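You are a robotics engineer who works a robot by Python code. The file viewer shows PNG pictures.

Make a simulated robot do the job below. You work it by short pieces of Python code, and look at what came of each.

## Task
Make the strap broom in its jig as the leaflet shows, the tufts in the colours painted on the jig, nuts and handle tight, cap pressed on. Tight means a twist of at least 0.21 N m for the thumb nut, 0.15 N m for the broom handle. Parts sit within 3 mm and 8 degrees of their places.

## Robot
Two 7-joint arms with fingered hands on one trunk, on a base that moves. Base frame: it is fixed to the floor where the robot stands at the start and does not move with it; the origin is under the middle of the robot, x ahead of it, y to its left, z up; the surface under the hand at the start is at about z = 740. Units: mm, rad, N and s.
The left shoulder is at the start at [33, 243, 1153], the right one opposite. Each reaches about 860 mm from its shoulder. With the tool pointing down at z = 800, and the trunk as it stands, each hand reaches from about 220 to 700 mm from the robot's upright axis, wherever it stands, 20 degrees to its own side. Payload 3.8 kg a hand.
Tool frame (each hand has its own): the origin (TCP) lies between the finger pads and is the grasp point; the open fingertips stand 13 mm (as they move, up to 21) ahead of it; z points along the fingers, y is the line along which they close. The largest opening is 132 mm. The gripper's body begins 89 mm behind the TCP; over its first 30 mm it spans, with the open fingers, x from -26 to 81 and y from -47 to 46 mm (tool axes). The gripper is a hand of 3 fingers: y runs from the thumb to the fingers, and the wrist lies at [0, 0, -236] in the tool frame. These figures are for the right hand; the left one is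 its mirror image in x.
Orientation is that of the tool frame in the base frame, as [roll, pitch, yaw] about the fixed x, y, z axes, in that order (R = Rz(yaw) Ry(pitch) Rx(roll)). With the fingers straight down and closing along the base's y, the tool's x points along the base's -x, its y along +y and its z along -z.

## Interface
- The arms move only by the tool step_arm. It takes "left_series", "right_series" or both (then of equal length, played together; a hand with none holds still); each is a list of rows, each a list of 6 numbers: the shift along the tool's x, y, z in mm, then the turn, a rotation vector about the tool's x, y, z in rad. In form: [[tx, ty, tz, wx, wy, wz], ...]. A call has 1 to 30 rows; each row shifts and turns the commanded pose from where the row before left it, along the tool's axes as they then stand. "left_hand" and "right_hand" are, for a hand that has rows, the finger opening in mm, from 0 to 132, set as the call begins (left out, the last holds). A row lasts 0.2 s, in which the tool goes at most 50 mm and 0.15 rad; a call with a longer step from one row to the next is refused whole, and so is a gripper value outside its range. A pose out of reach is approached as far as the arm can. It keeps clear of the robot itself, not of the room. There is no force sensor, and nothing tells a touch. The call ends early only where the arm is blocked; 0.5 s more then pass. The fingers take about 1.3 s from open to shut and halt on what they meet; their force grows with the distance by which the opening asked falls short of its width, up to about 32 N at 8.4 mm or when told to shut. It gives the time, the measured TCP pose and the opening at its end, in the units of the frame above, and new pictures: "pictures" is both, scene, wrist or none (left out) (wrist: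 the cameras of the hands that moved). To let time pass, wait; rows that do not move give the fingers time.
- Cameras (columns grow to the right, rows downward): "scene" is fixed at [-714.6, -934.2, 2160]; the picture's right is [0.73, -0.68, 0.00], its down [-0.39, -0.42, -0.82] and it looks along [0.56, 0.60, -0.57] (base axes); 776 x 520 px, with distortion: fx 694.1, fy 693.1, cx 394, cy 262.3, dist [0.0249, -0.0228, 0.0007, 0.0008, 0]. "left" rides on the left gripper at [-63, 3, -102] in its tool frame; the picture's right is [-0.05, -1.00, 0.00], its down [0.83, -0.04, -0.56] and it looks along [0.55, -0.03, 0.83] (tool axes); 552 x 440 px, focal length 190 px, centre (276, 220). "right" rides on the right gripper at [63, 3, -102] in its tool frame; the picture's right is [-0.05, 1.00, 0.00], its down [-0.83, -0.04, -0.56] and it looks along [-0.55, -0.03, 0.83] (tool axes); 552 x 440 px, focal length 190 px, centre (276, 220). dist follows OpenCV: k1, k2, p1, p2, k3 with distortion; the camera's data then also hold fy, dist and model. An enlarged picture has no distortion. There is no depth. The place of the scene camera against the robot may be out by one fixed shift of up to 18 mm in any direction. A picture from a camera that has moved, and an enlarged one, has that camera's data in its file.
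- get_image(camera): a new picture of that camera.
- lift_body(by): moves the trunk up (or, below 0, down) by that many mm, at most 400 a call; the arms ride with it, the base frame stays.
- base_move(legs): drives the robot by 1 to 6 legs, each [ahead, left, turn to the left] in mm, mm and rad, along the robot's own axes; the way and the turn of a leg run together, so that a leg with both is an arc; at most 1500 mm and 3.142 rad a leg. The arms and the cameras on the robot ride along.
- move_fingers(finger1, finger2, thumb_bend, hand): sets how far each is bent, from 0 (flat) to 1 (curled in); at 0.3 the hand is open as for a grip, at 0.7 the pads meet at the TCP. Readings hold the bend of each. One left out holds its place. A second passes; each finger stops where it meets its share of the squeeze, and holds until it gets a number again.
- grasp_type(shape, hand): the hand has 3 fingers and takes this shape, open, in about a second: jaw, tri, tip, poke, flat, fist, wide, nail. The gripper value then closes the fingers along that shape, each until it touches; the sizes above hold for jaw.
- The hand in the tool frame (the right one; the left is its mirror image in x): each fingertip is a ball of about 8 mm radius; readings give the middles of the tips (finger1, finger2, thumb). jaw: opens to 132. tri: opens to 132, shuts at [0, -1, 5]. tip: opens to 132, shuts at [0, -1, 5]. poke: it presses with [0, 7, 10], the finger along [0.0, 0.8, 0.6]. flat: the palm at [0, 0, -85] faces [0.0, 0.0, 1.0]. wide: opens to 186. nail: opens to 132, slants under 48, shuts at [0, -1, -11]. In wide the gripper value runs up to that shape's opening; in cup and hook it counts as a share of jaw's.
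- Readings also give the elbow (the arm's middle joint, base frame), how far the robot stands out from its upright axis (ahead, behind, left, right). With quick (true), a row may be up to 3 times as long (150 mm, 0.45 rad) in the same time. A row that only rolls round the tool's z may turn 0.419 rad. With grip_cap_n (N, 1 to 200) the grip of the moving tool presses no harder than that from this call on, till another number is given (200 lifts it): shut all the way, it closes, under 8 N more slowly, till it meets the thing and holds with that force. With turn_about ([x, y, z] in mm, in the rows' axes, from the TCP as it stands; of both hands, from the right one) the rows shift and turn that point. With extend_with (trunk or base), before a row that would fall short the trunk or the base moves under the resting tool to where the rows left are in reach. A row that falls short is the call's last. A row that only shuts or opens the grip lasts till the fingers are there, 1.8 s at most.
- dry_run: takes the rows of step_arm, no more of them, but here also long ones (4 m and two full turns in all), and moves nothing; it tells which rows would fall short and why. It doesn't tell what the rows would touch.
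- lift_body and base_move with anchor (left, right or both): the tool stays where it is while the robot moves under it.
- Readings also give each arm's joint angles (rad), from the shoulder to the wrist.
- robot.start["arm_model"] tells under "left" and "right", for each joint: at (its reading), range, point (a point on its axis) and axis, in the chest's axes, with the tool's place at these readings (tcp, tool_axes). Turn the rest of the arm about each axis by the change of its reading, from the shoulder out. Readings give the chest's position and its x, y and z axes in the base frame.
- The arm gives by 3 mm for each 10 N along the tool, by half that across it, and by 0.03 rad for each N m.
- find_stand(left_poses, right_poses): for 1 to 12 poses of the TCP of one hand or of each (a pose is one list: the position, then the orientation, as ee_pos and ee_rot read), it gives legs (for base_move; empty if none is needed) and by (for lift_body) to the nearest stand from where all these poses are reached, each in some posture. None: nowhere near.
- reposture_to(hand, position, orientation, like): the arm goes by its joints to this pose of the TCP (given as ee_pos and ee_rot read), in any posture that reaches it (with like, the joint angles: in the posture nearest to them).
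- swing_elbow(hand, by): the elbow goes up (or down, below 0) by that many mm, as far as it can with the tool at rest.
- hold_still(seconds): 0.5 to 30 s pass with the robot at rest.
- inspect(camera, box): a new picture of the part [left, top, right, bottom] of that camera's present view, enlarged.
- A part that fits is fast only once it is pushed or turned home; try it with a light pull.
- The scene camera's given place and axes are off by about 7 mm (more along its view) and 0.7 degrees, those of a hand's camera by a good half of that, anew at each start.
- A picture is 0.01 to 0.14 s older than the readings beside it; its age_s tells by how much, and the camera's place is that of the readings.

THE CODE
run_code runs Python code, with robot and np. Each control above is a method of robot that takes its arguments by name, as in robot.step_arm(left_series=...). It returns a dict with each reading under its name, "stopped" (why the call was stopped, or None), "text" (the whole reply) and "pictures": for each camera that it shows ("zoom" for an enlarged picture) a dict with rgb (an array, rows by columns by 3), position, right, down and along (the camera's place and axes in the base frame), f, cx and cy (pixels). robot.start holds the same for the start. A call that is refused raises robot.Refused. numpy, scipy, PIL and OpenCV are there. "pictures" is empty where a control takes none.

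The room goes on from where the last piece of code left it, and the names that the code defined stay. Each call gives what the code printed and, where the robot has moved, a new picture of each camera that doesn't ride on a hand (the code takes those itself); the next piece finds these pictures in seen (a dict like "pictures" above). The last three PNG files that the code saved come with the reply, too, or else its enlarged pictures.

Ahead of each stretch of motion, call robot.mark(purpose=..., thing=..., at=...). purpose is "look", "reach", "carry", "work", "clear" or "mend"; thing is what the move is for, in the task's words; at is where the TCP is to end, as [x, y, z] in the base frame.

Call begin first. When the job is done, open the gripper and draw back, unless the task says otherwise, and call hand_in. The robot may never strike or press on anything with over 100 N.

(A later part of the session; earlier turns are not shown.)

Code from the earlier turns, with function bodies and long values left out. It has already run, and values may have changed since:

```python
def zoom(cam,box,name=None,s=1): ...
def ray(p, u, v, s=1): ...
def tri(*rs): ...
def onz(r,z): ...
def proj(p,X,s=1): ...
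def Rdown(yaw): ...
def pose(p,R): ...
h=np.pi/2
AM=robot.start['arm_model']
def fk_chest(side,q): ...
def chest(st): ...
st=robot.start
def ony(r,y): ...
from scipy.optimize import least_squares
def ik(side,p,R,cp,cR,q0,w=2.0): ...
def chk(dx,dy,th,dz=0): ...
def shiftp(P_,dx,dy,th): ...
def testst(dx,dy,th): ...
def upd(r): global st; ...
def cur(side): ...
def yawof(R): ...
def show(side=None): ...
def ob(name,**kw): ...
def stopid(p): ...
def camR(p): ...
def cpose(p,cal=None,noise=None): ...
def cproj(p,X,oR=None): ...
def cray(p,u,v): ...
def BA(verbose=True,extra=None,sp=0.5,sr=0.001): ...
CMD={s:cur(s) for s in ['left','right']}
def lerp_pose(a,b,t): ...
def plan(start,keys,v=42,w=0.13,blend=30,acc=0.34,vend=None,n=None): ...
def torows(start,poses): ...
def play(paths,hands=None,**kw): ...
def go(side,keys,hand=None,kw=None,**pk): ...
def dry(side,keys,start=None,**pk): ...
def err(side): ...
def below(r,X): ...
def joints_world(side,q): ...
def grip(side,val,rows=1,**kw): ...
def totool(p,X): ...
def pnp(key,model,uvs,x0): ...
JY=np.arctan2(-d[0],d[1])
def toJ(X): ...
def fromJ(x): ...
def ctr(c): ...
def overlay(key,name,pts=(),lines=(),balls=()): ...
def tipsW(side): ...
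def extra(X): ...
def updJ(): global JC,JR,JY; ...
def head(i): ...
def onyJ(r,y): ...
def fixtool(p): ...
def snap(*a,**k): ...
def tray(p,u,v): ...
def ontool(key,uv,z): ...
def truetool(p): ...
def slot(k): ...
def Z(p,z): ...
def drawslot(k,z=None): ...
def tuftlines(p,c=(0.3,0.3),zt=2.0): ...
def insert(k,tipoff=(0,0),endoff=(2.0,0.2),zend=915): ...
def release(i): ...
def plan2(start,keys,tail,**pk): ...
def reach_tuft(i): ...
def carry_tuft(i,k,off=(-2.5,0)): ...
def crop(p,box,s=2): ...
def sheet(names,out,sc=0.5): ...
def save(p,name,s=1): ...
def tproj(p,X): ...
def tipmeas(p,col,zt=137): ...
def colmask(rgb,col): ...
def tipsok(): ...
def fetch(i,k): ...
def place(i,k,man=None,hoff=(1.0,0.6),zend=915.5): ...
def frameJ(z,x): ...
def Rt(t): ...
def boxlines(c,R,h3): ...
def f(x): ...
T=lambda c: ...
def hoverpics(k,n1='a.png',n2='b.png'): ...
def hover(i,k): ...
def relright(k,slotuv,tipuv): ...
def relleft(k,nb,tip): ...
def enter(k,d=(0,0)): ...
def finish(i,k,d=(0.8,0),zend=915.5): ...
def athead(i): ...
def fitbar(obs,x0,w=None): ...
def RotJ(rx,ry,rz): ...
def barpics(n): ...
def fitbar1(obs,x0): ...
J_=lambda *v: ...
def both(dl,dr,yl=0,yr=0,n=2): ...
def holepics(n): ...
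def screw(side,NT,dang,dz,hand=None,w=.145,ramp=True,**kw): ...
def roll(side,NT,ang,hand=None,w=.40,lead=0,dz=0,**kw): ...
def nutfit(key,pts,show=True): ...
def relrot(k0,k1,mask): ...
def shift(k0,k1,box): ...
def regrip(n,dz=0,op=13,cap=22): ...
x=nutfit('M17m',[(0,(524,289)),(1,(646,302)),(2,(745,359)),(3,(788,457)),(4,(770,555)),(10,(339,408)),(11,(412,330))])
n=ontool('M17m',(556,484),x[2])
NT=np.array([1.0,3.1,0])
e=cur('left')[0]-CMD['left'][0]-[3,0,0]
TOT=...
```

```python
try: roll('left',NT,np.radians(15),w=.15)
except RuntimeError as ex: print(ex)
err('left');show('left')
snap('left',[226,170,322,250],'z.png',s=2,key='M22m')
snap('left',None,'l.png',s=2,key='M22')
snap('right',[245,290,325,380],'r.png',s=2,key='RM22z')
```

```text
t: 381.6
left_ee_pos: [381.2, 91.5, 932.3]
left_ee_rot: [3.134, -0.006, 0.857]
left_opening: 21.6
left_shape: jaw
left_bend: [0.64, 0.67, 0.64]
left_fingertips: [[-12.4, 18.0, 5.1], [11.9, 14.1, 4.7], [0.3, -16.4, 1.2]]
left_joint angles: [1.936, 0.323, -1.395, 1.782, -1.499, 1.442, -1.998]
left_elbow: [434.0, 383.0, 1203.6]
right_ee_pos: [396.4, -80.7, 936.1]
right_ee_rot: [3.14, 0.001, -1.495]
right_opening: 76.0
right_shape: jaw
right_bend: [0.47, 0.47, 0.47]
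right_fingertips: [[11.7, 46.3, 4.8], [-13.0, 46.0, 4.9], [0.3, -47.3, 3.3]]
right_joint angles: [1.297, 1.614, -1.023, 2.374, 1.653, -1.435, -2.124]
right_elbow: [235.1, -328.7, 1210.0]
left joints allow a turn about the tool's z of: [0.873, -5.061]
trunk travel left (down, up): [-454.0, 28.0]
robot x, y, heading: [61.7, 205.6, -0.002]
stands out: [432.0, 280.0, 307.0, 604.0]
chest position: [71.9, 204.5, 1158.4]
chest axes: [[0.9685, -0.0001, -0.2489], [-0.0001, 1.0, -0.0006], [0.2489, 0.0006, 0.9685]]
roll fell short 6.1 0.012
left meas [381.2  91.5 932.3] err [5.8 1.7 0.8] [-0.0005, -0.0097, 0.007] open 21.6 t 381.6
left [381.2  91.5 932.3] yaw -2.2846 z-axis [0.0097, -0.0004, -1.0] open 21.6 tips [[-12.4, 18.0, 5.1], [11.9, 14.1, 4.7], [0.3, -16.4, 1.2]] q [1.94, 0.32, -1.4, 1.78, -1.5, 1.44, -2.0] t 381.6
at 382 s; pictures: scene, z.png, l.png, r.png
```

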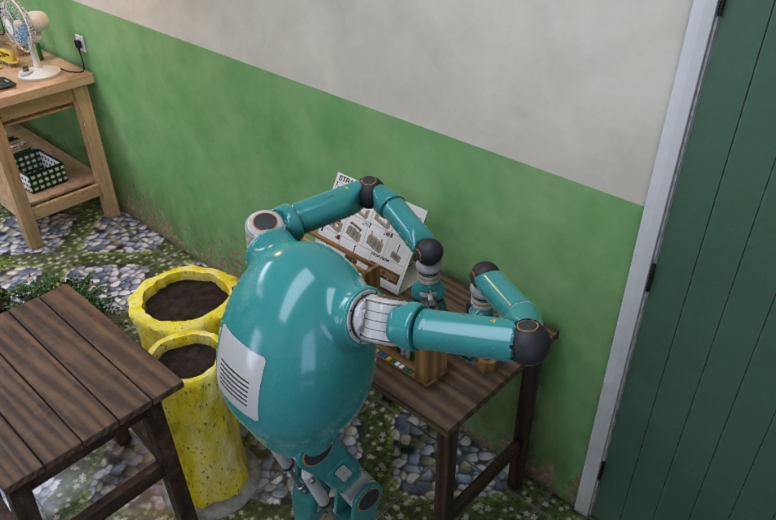

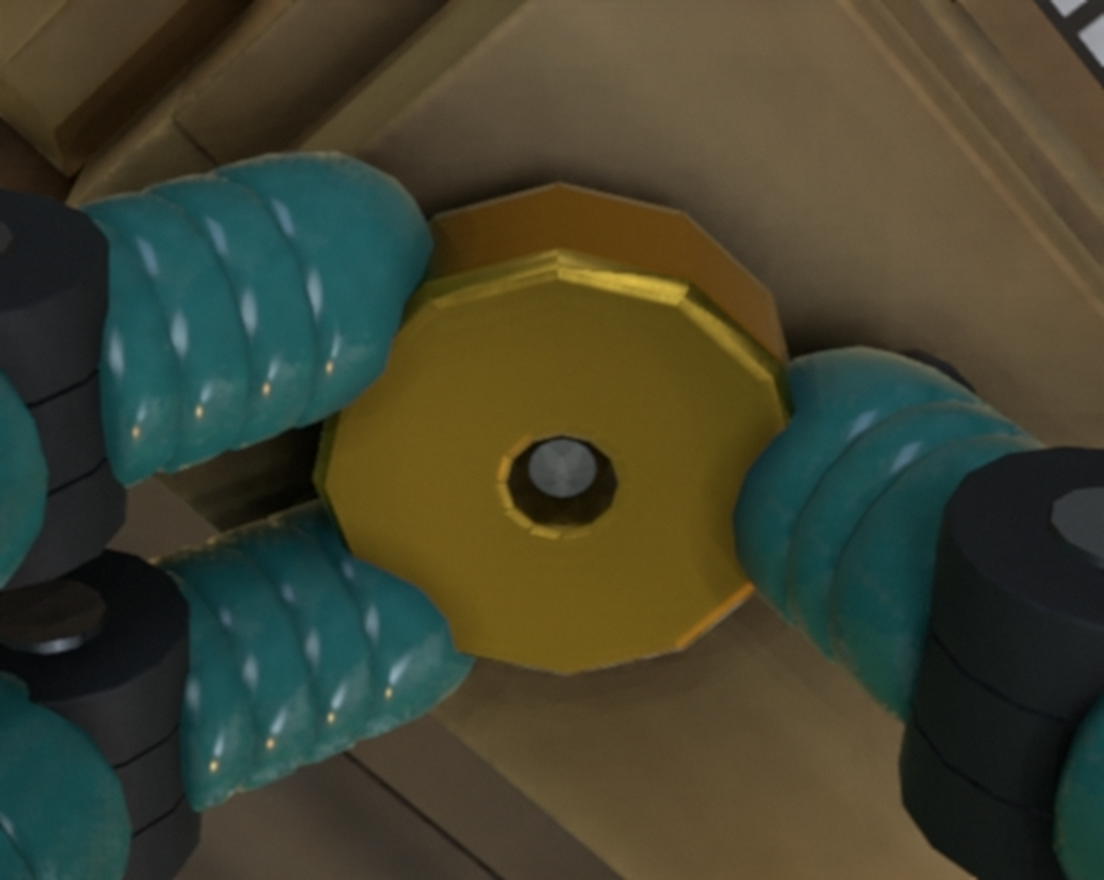

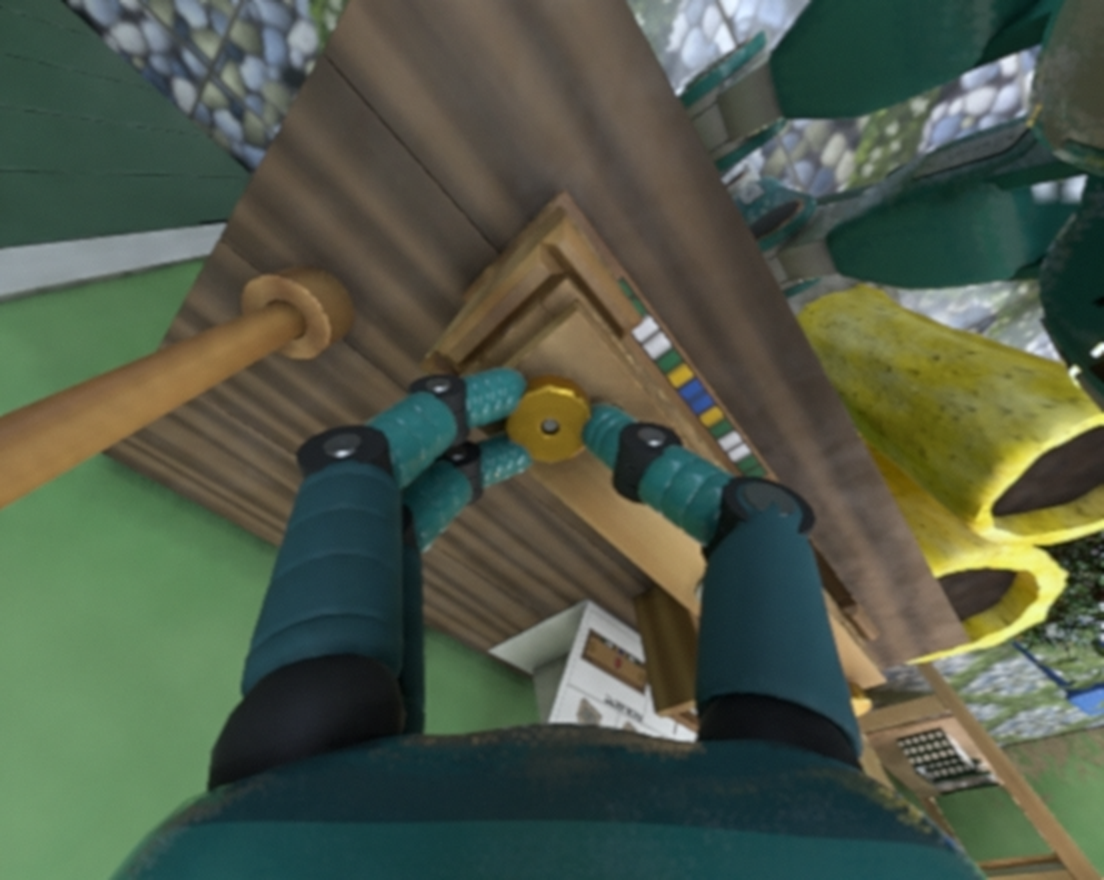

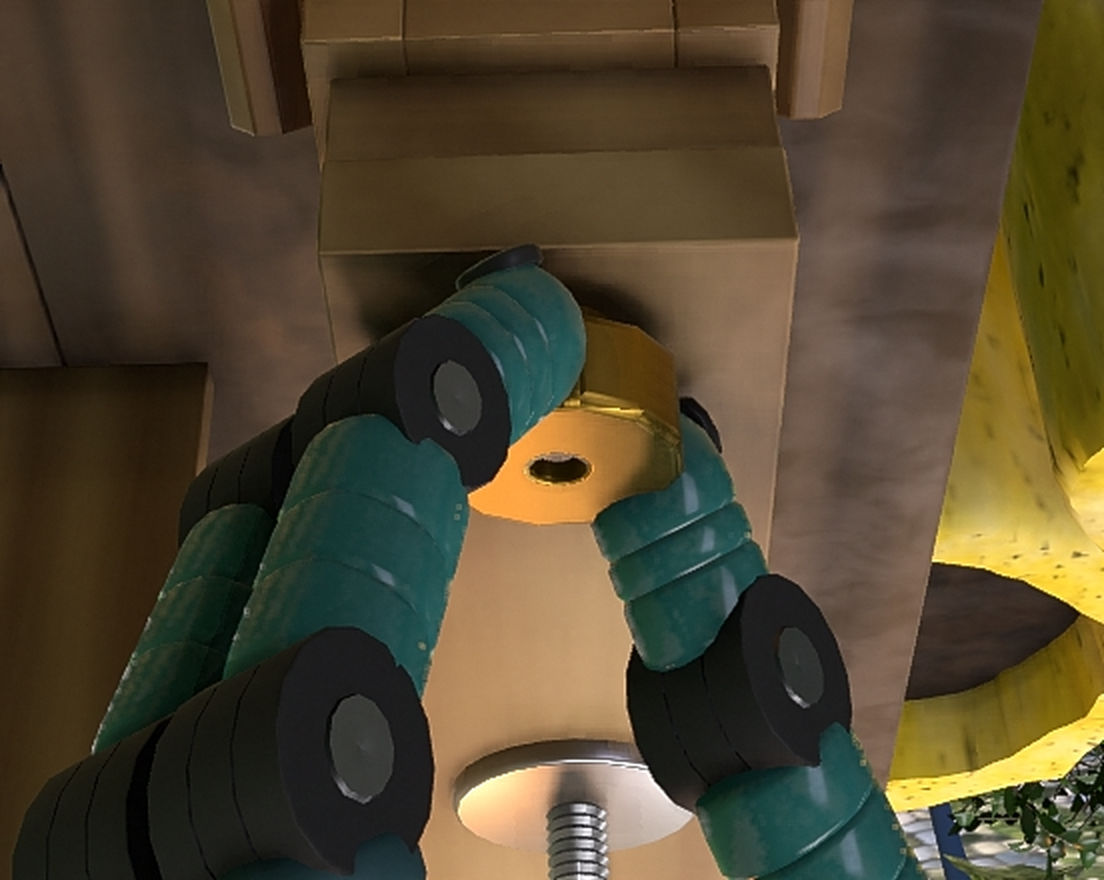

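```python
x=nutfit('M22m',[(0,(558,278)),(1,(679,305)),(2,(768,383)),(5,(679,643)),(6,(567,669)),(9,(329,484)),(11,(440,307))])
roll('left',NT,-np.radians(50),hand=36,lead=1,dz=-0.3)
err('left');show('left')
snap('left',[226,170,322,250],'z.png',s=2,key='M23m')
```

```text
M22m centre [-0.7  3.   1.2] phase tool 26.2 world 23.0 rms 2.90
left meas [379.1  87.6 931.9] err [3.6 0.5 0.1] [0.0028, -0.0052, 0.0044] open 35.5 t 383.9
left [379.1  87.6 931.9] yaw -1.4146 z-axis [0.0052, 0.0028, -1.0] open 35.5 tips [[-12.3, 25.7, 5.0], [12.0, 24.4, 4.7], [-0.3, -26.7, 4.1]] q [1.96, 0.31, -1.42, 1.77, -1.47, 1.41, -1.14] t 383.9
at 384 s; pictures: scene, z.png
```

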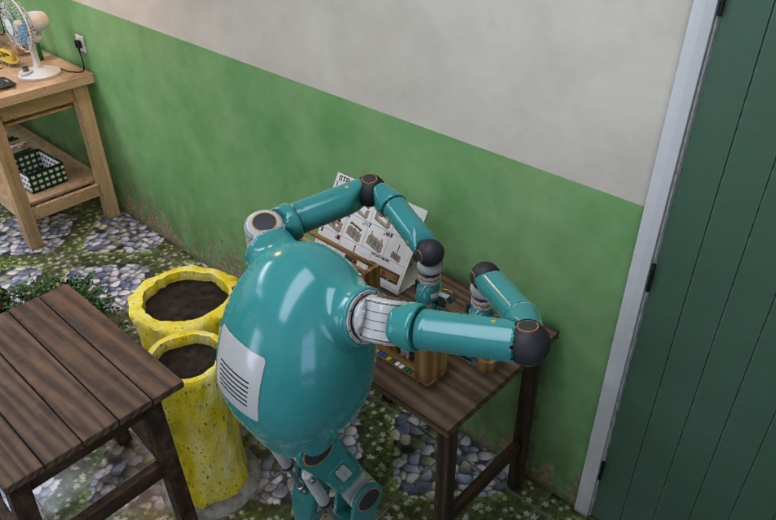

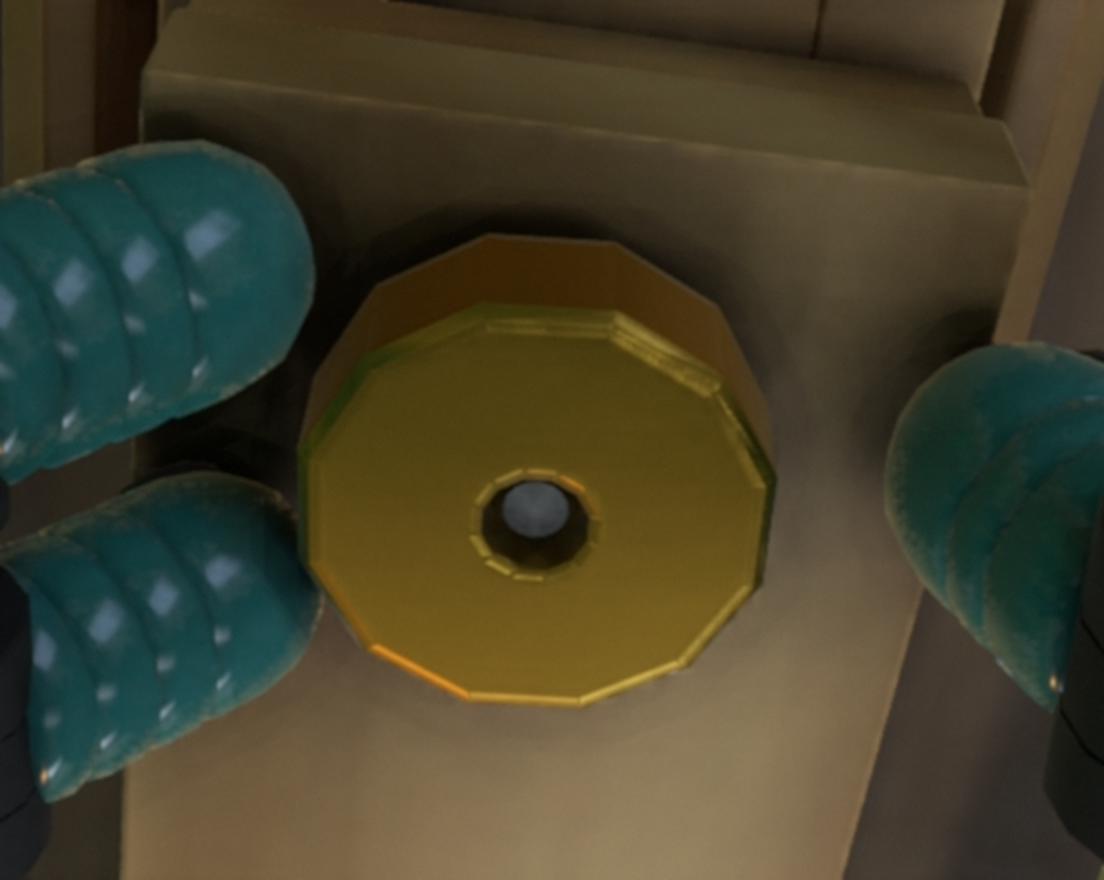

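```python
x=nutfit('M23m',[(0,(487,331)),(1,(608,337)),(2,(709,396)),(3,(761,487)),(4,(751,585)),(5,(679,661)),(6,(580,696)),(7,(468,691)),(8,(376,644))])
n=ontool('M23m',(535,524),x[2]);print(n)
NT=np.array([1.2,3.3,0])
regrip(n,dz=0,op=8,cap=32)
err('left');show('left')
snap('left',[226,170,322,250],'z0.png',s=2,key='M24m')
try: roll('left',NT,np.radians(14),w=.12)
except RuntimeError as ex: print(ex)
err('left');show('left')
snap('left',[226,170,322,250],'z.png',s=2,key='M25m')
snap('left',None,None,s=2,key='M25')
snap('right',[245,290,325,380],'r.png',s=2,key='RM25z')
```

```text
M23m centre [3.4 4.4 2.8] phase tool 15.6 world 23.3 rms 2.92
[3.3 4.5 2.8]
left meas [378.5  89.3 931.8] err [ 2.2 -0.1  0. ] [0.0015, -0.0034, 0.0004] open 20.1 t 384.9
left [378.5  89.3 931.8] yaw -1.4186 z-axis [0.0034, 0.0015, -1.0] open 20.1 tips [[-11.6, 19.2, 5.4], [11.5, 18.9, 6.4], [0.3, -19.0, 4.2]] q [1.96, 0.32, -1.42, 1.77, -1.47, 1.41, -1.14] t 384.9
left meas [379.9  90.5 932.3] err [3.9 0.3 0.5] [0.0009, -0.0017, 0.0167] open 18.6 t 386.2
left [379.9  90.5 932.3] yaw -1.6466 z-axis [0.0017, 0.0009, -1.0] open 18.6 tips [[-12.1, 20.2, 6.2], [10.8, 16.8, 6.6], [0.0, -17.9, 4.0]] q [1.95, 0.32, -1.41, 1.78, -1.48, 1.42, -1.37] t 386.2
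at 386 s; pictures: scene, z0.png, z.png, r.png
```

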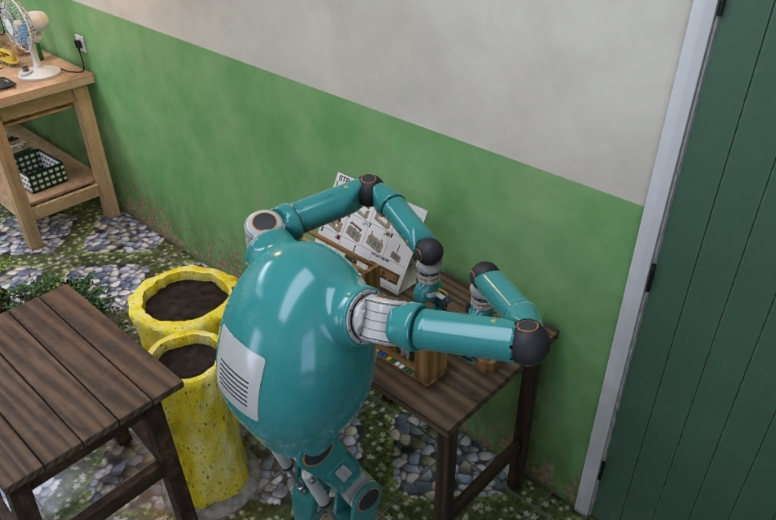

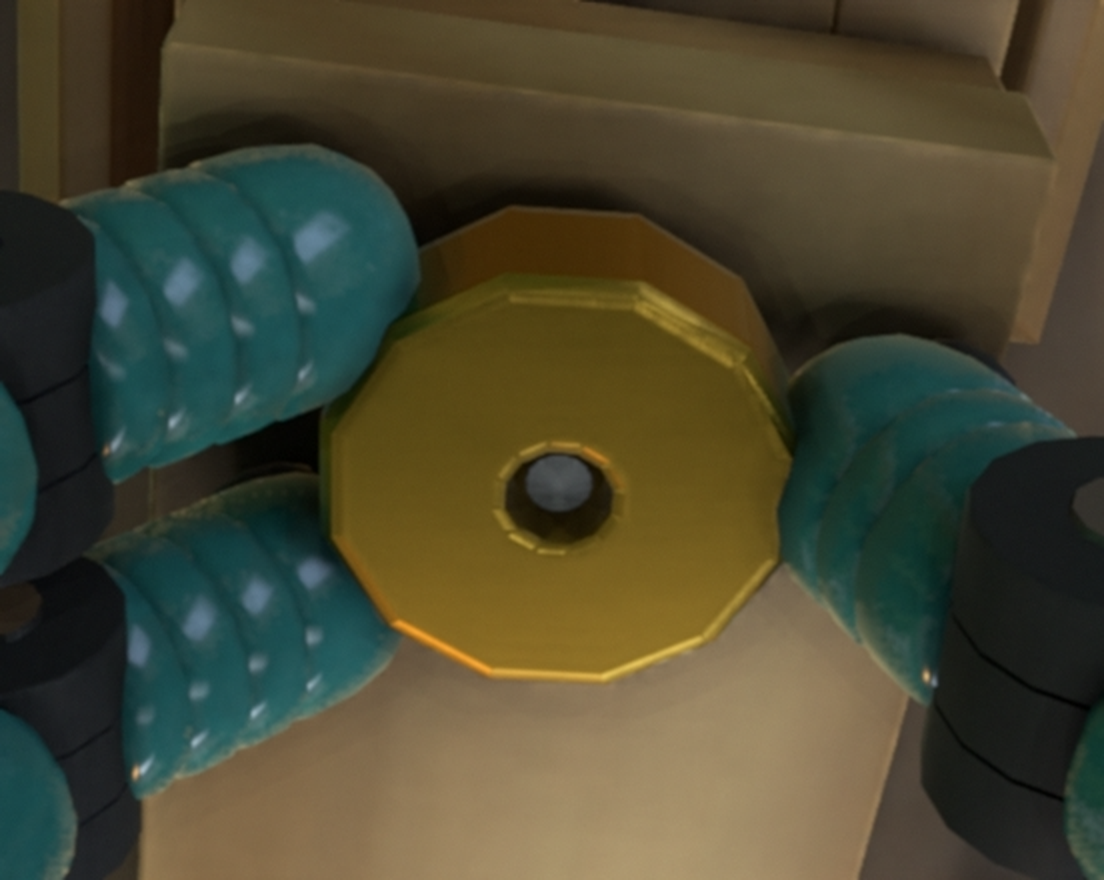

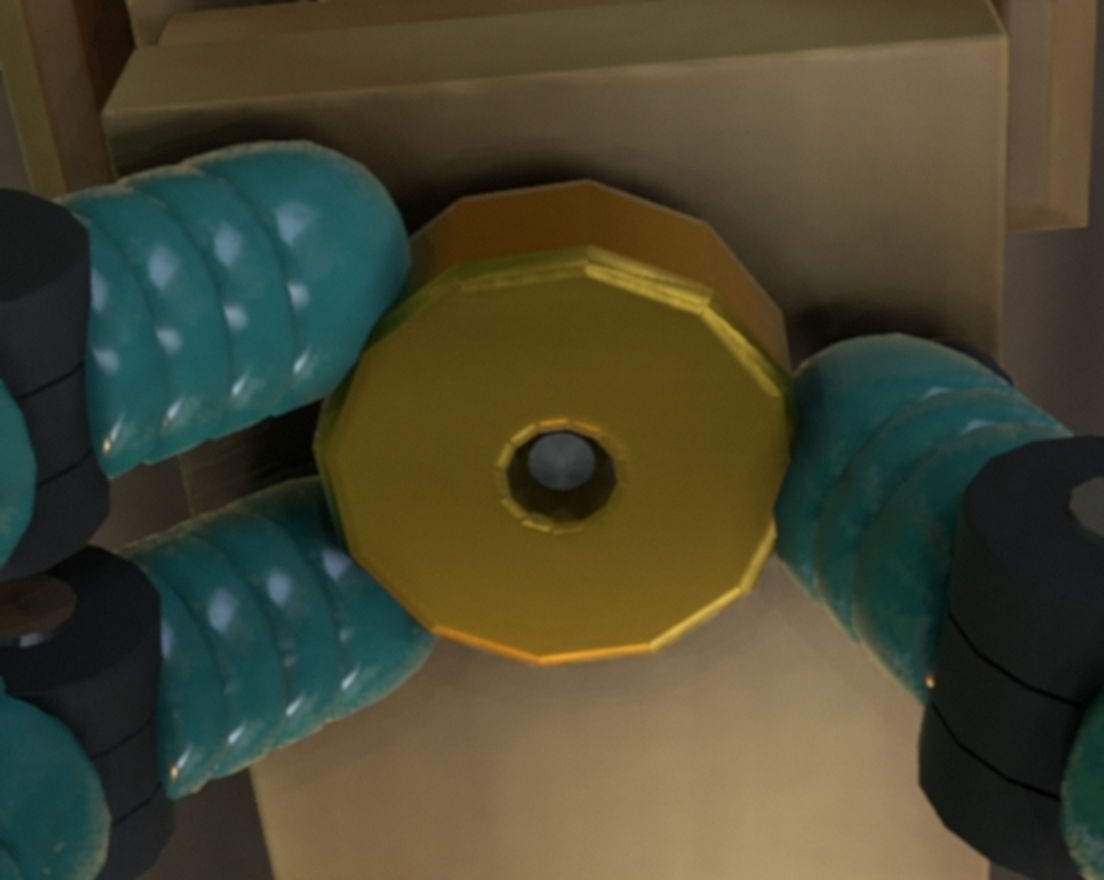

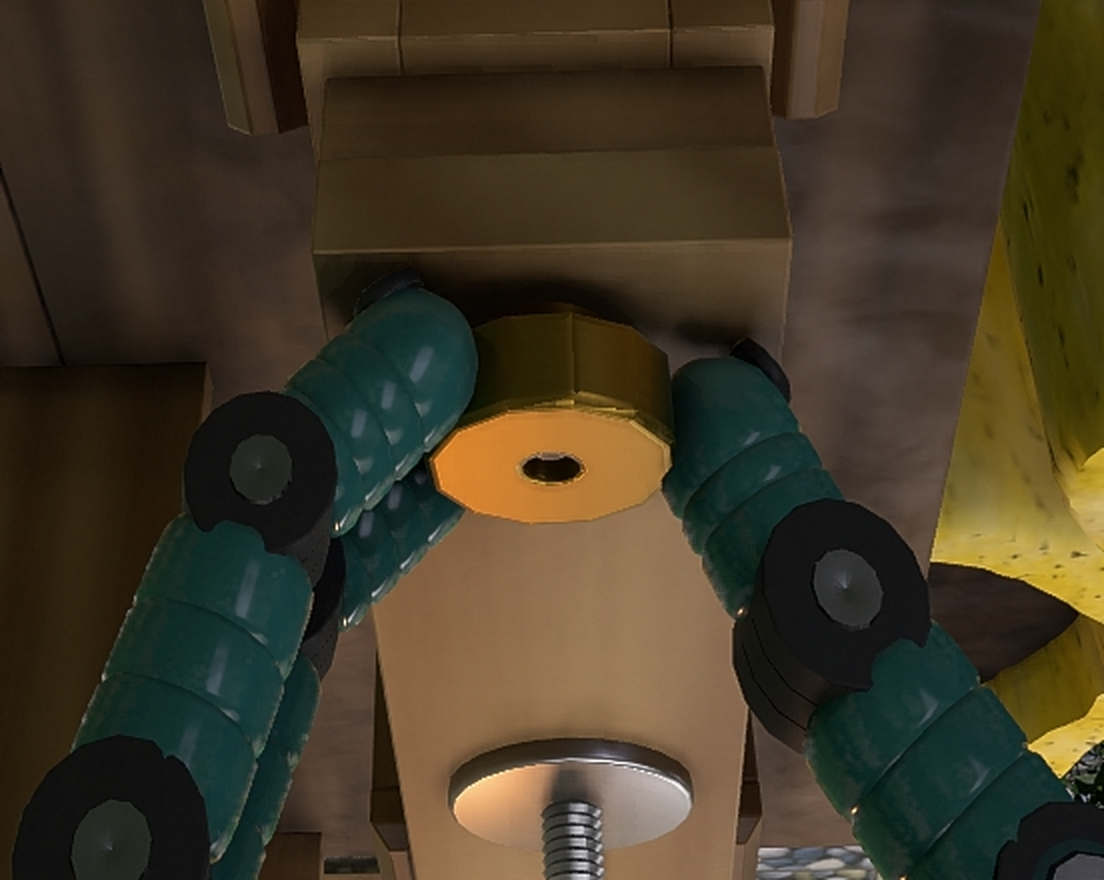

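```python
x=nutfit('M25m',[(0,(585,275)),(1,(697,313)),(2,(773,393)),(4,(740,584)),(5,(650,643)),(6,(541,656)),(7,(438,627)),(9,(329,447)),(11,(463,290))])
snap('right',[0,300,100,400],'r.png',s=2,key='H1t')
snap('right',[140,150,230,220],'r2.png',s=2,key='H1b')
snap('left',None,'l.png',s=2,key='H1L')
```

```text
M25m centre [-0.   3.1  3.4] phase tool 2.8 world 22.9 rms 4.06
at 386 s; pictures: r.png, r2.png, l.png
```

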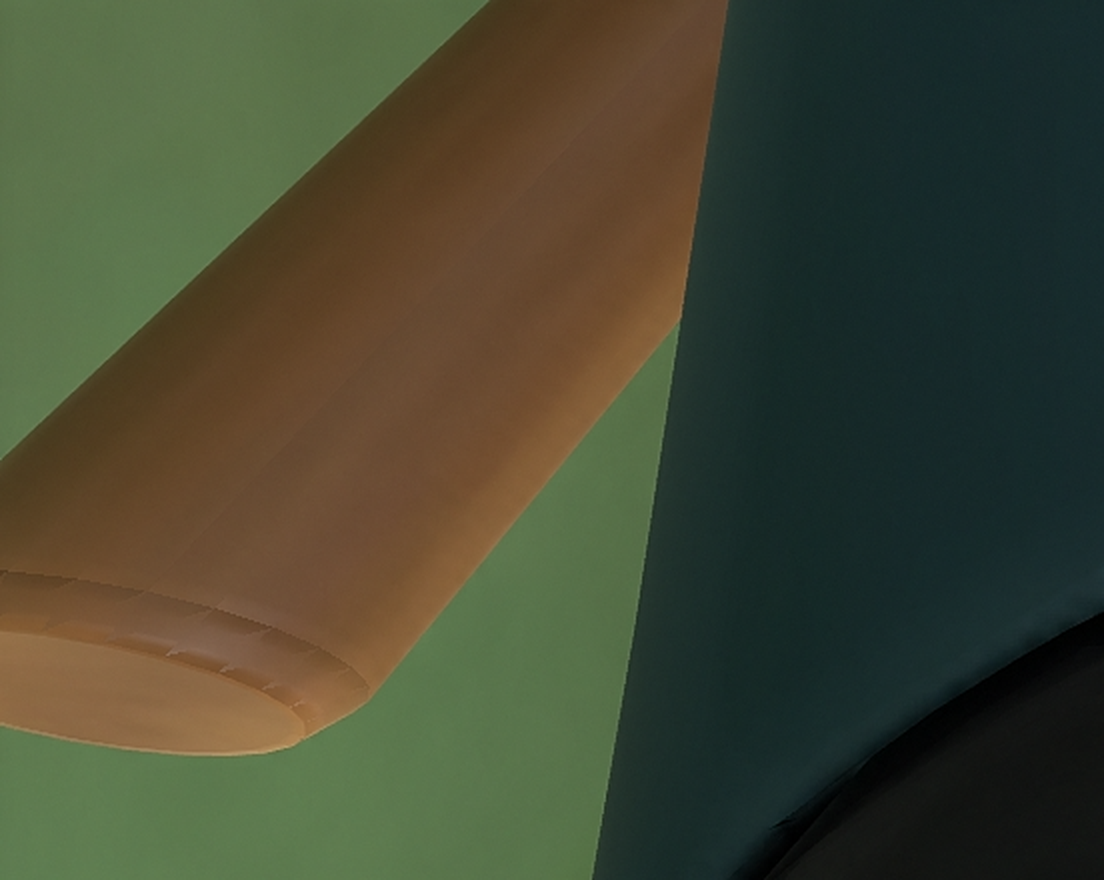

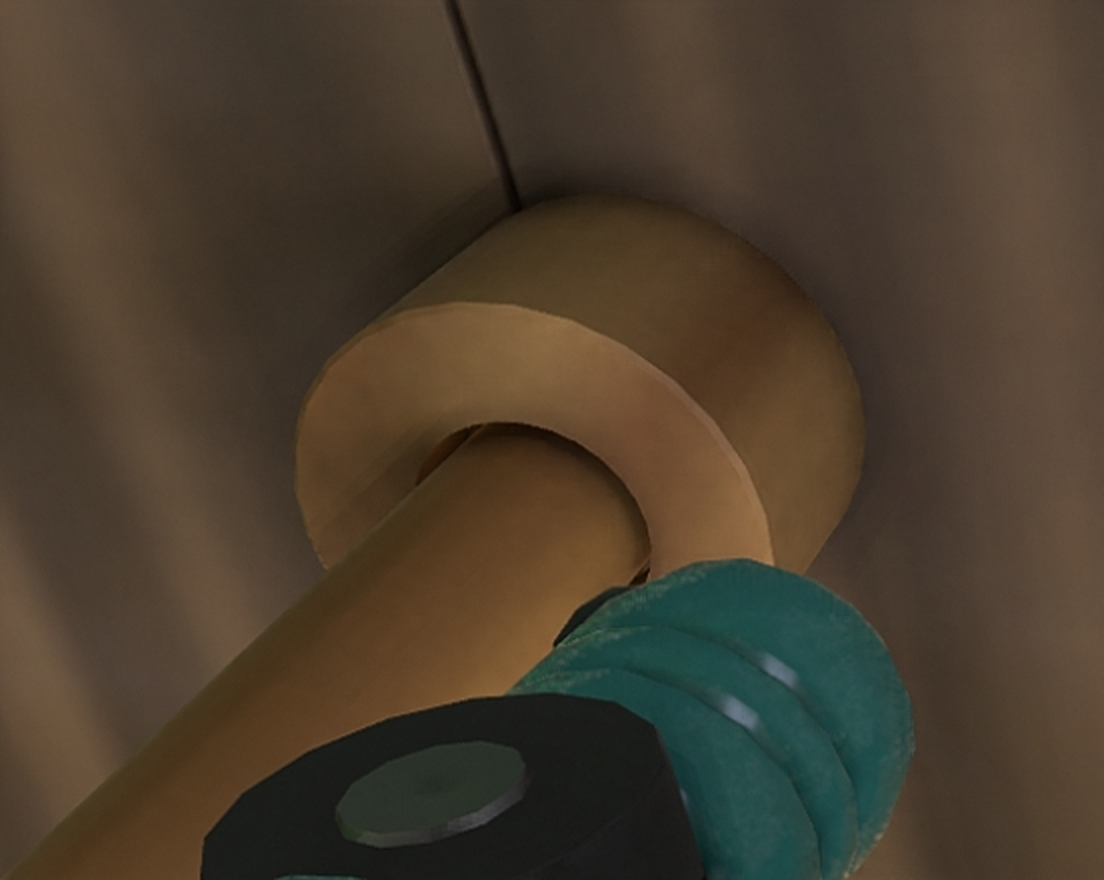

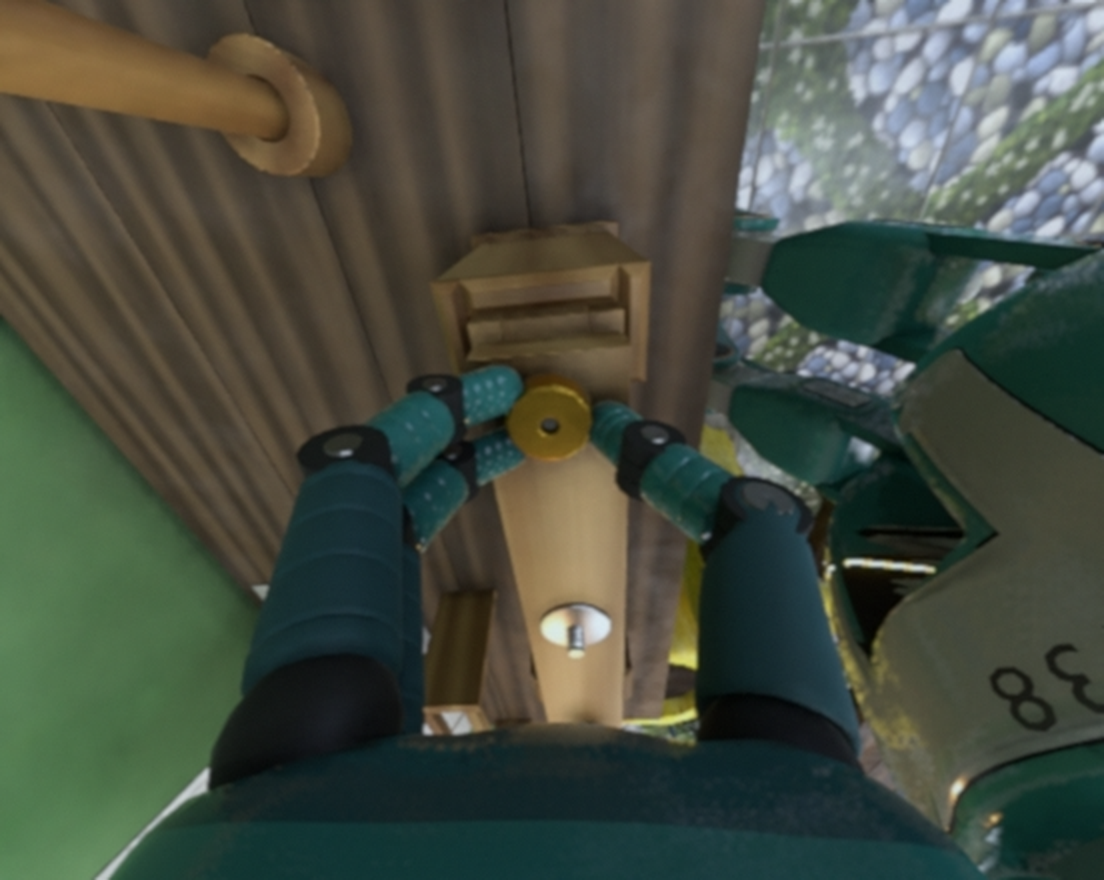

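```python
snap('left',[20,0,185,100],'l.png',s=2,key='H1Lz')
snap('left',[255,285,325,345],'z.png',s=2,key='CS1')
```

```text
at 386 s; pictures: l.png, z.png
```

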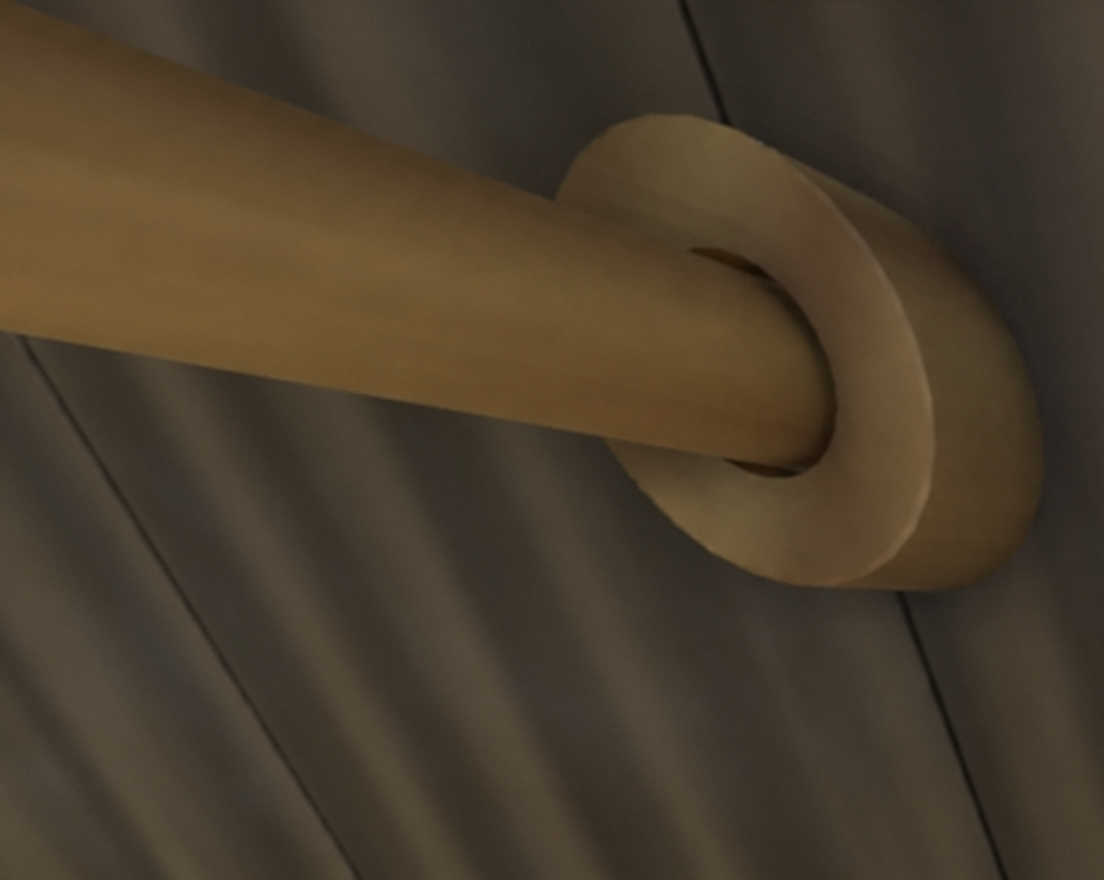

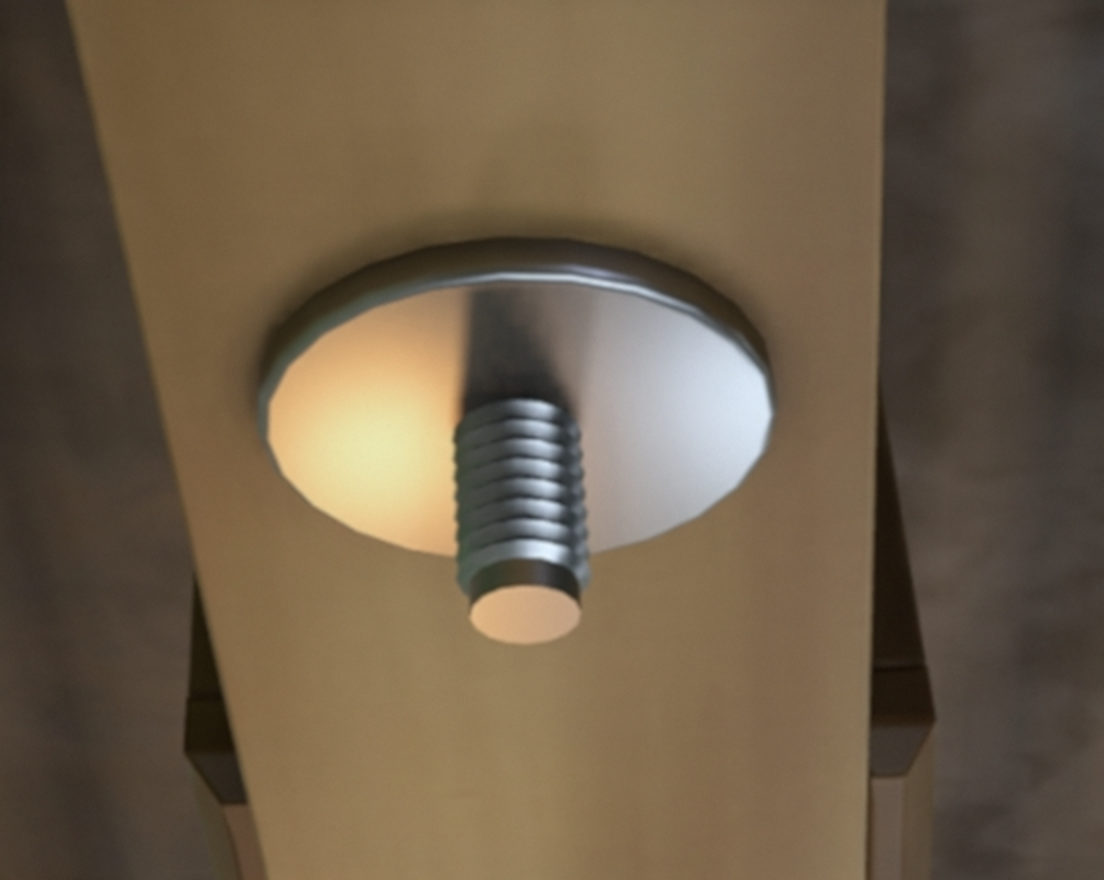

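```python
def cylfit(sil,x0,z0=900,r=None):
    rays=[cray(k,*uv) for k,uv in sil]
    def f(x):
        c=np.array([x[0],x[1],z0]);a=np.array([x[2],x[3],1]);out=[]
        for o,d in rays:
            n=np.cross(d,a);n/=np.linalg.norm(n);out.append(abs((o-c)@n)-(x[4] if r is None else r))
        return np.r_[out,1e-3*(x[4]-12)]
    s=least_squares(f,list(x0)+[0,0,12]);print('axis at z0',np.round(s.x[:2],1),'lean',np.round(s.x[2:4],4).tolist(),'r',round(s.x[4],2),'res',np.round(s.fun,1));return s.x
sil=[('H1t',(0,459)),('H1t',(490,0)),('H1t',(375,690)),('H1t',(680,320)),('H1b',(480,428)),('H1b',(5,879)),('H1b',(648,565)),
     ('H1Lz',(0,0)),('H1Lz',(555,202)),('H1Lz',(760,277)),('H1Lz',(0,331)),('H1Lz',(602,436)),('H1Lz',(800,470))]
hx=cylfit(sil,(530,-15))
print('top by right cam',[np.round(onz(cray('H1t',*uv),997.8),1) for uv in [(303,735),(200,755),(150,645)]])
print('centre stud',onyJ(cray('CS1',525,614),0),'washer',onyJ(cray('CS1',517,420),0))
cp,cR=chest(st);q=st['right_joint angles']
for p,yaw in [((470,-60,1040),2.0),((530,-15,1040),2.4),((530,-15,940),2.4),((530,-15,1150),2.4),((450,110,1160),2.8),((372,229,1150),3.1),((372,229,1115),3.1),((372,229,1115),1.5),((372,229,1115),0),((372,229,1115),-1.5),((372,229,1115),-2.6)]:
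    q,a,b=ik('right',p,Rdown(yaw),cp,cR,q); print(p,yaw,np.round(q,2),round(a,1),round(b,3))
print(AM['right']['range'])
```

```text
axis at z0 [532.1 -14.1] lean [0.0027, -0.0005] r 12.05 res [ 0.1  0.1  0.   0.1  0.2 -0.1  0.2 -0.2 -0.1 -0.1 -0.1 -0.1 -0.1  0. ]
top by right cam [array([530.7,  -0.6, 997.8]), array([540.1,   3.3, 997.8]), array([529.3, -15.9, 997.8])]
centre stud [  0.1   0.  934.9] washer [  0.    0.  920.4]
(470, -60, 1040) 2.0 [ 1.6  1.4 -0.9  2.   1.8 -1.7 -2.5] 0.0 0.0
(530, -15, 1040) 2.4 [ 1.6  1.2 -1.   1.8  1.7 -1.8 -3. ] 0.0 0.0
(530, -15, 940) 2.4 [ 1.5  1.2 -1.1  1.9  1.6 -1.6 -2.9] 0.0 0.0
(530, -15, 1150) 2.4 [ 1.9  1.1 -0.9  1.6  1.9 -2.  -3. ] 0.0 0.0
(450, 110, 1160) 2.8 [ 2.   0.9 -0.9  1.8  2.  -1.9 -2.9] 0.0 0.0
(372, 229, 1150) 3.1 [ 2.1  0.6 -0.9  1.9  2.  -1.9 -2.8] 0.0 0.0
(372, 229, 1115) 3.1 [ 2.   0.6 -1.   1.9  1.9 -1.8 -2.8] 0.0 0.0
(372, 229, 1115) 1.5 [ 2.2  0.7 -1.2  1.9  2.1 -1.6 -1.3] 0.0 0.0
(372, 229, 1115) 0 [ 2.5  0.8 -1.5  1.9  2.2 -1.4  0. ] 0.0 0.0
(372, 229, 1115) -1.5 [ 2.8  0.7 -1.9  1.9  2.5 -1.1  1.3] 0.0 0.0
(372, 229, 1115) -2.6 [ 3.   0.6 -2.1  1.9  2.7 -1.1  2.2] 0.0 0.0
[[-1.15192, 2.96706], [-0.40143, 2.56563], [-2.56563, 2.56563], [0.03491, 2.51327], [-2.86234, 2.86234], [-2.00713, 2.00713], [-3.00197, 3.00197]]
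at 386 s; pictures: none, as the robot has not moved
```

```python
HX=np.array([532.2,-14.1]);RH=Rdown(2.2);NH=np.array([0,3.0,0])
pL,RL=CMD['left'];pR,RR=CMD['right']
yL=np.arctan2(RL[1,1],RL[0,1])-h;print(yL)
tL=fromJ(np.array([0,230,965.]))
kp=[(Z(pL,975),RL),(Z(tL,975)+J_(0,-40,0),RL),(tL,RL)]
pp=[(pL+[0,0,1],RL)]+plan((pL+[0,0,1],RL),kp,v=17,acc=.5,blend=15,vend=5)
N=len(pp);w=np.r_[0,0,0,np.minimum(np.minimum(np.arange(1,N-2),np.arange(N-3,0,-1)),2)].astype(float)
yw=yL+(h+JY-yL)*np.cumsum(w)/w.sum();PL=[(p,Rdown(y)) for (p,_),y in zip(pp,yw)];print(N,np.diff(yw).max())
tH=np.r_[HX,936.]-RH@NH
PR=plan(CMD['right'],[(np.array([440,-70,1035.]),Rdown(1.9)),(Z(tH,1040),RH),(tH,RH)],v=22,acc=.4,blend=[40,22,20],vend=4);print(len(PR))
r=robot.dry_run(left_series=torows(CMD['left'],PL));print(r['text'])
r=robot.dry_run(right_series=torows(CMD['right'],PR));print(r['text'])
CSJ=fromJ(np.array([0,0,0.]))
keys=[(np.array([440,-70,1035.]),Rdown(1.9)),(Z(tH,1040),RH),(tH,RH),(Z(tH,1000),RH),(np.array([480,60,1147.]),Rdown(2.5)),(Z(CSJ,1142),Rdown(3.1)),(Z(CSJ,1108),Rdown(3.1))]
rows=torows(CMD['right'],keys)+[[0,0,0,0,0,.38]]*15
r=robot.dry_run(right_series=rows);print(r['text'])
```

```text
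-1.663323129985824
27 0.14374970341483673
16
every row is in reach
left fingertips at the last pose, as now bent (base frame): [[335.0, 468.0, 959.0], [340.0, 445.0, 959.0], [374.0, 459.0, 962.0]]
every row is in reach
right fingertips at the last pose, as now bent (base frame): [[505.0, -50.0, 929.0], [491.0, -31.0, 929.0], [574.0, 15.0, 930.0]]
right hand would fall short: row 6, 7, 8, 9, 10, 11, 12, 13, 14, 15, 16, 17, 18, 19, 20, 21, 22 (row 6: the arm would meet the other arm; short by 151.0 mm and 0.454 rad; the last pose is in reach with the trunk moved by -100.0 mm; with extend_with the robot looks for a place from which the rows are in reach)
right fingertips at the last pose, as now bent (base frame): [[407.0, 195.0, 1102.0], [386.0, 182.0, 1102.0], [348.0, 269.0, 1103.0]]
at 386 s; pictures: scene
```

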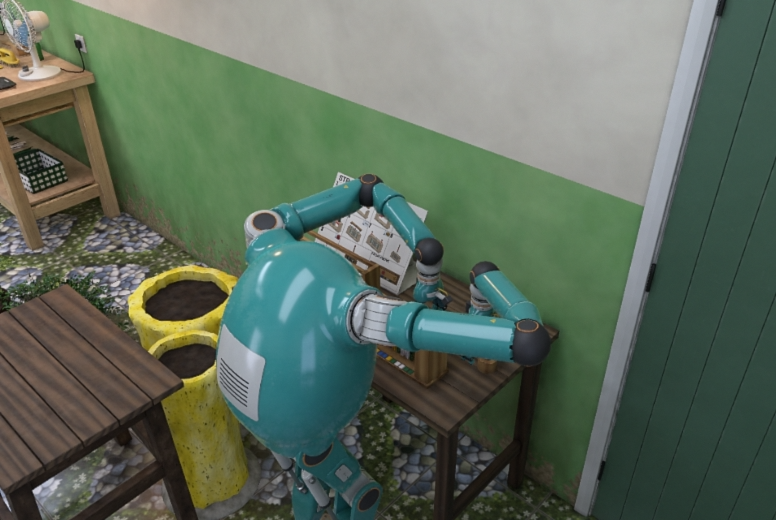

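```python
PR=plan(CMD['right'],[(np.array([440,-70,1035.]),Rdown(1.9)),(Z(tH,1042),RH),(tH,RH)],v=16,acc=.4,blend=[40,20,20],vend=3,n=25)
robot.mark(purpose='reach',thing='broom handle',at=[float(v) for v in tH])
play({'left':PL,'right':PR},{'left':52,'right':56})
err('left');err('right');show('left');show('right')
snap('right',None,'r.png',s=2,key='H2')
snap('left',None,'l.png',s=2,key='H2L')
```

```text
left meas [356.3 458.2 965.9] err [ 0.8 -0.4  0.9] [0.0024, -0.0054, 0.0077] open 50.8 t 392.5
right meas [534.4 -12.2 933.7] err [-0.2  0.1 -2.3] [-0.0011, 0.0049, 0.0006] open 55.4 t 392.5
left [356.3 458.2 965.9] yaw 1.6506 z-axis [0.0054, 0.0024, -1.0] open 50.8 tips [[-11.9, 33.2, 6.2], [11.8, 35.0, 4.5], [0.4, -34.6, 5.7]] q [1.11, 1.5, -0.66, 2.51, -1.43, 1.63, 1.38] t 392.5
right [534.4 -12.2 933.7] yaw 2.2006 z-axis [-0.0049, -0.0011, -1.0] open 55.4 tips [[11.9, 35.7, 4.5], [-12.7, 35.5, 5.4], [-0.1, -36.5, 4.7]] q [1.45, 1.14, -1.08, 1.84, 1.56, -1.6, -2.76] t 392.5
at 392 s; pictures: scene, r.png, l.png
```

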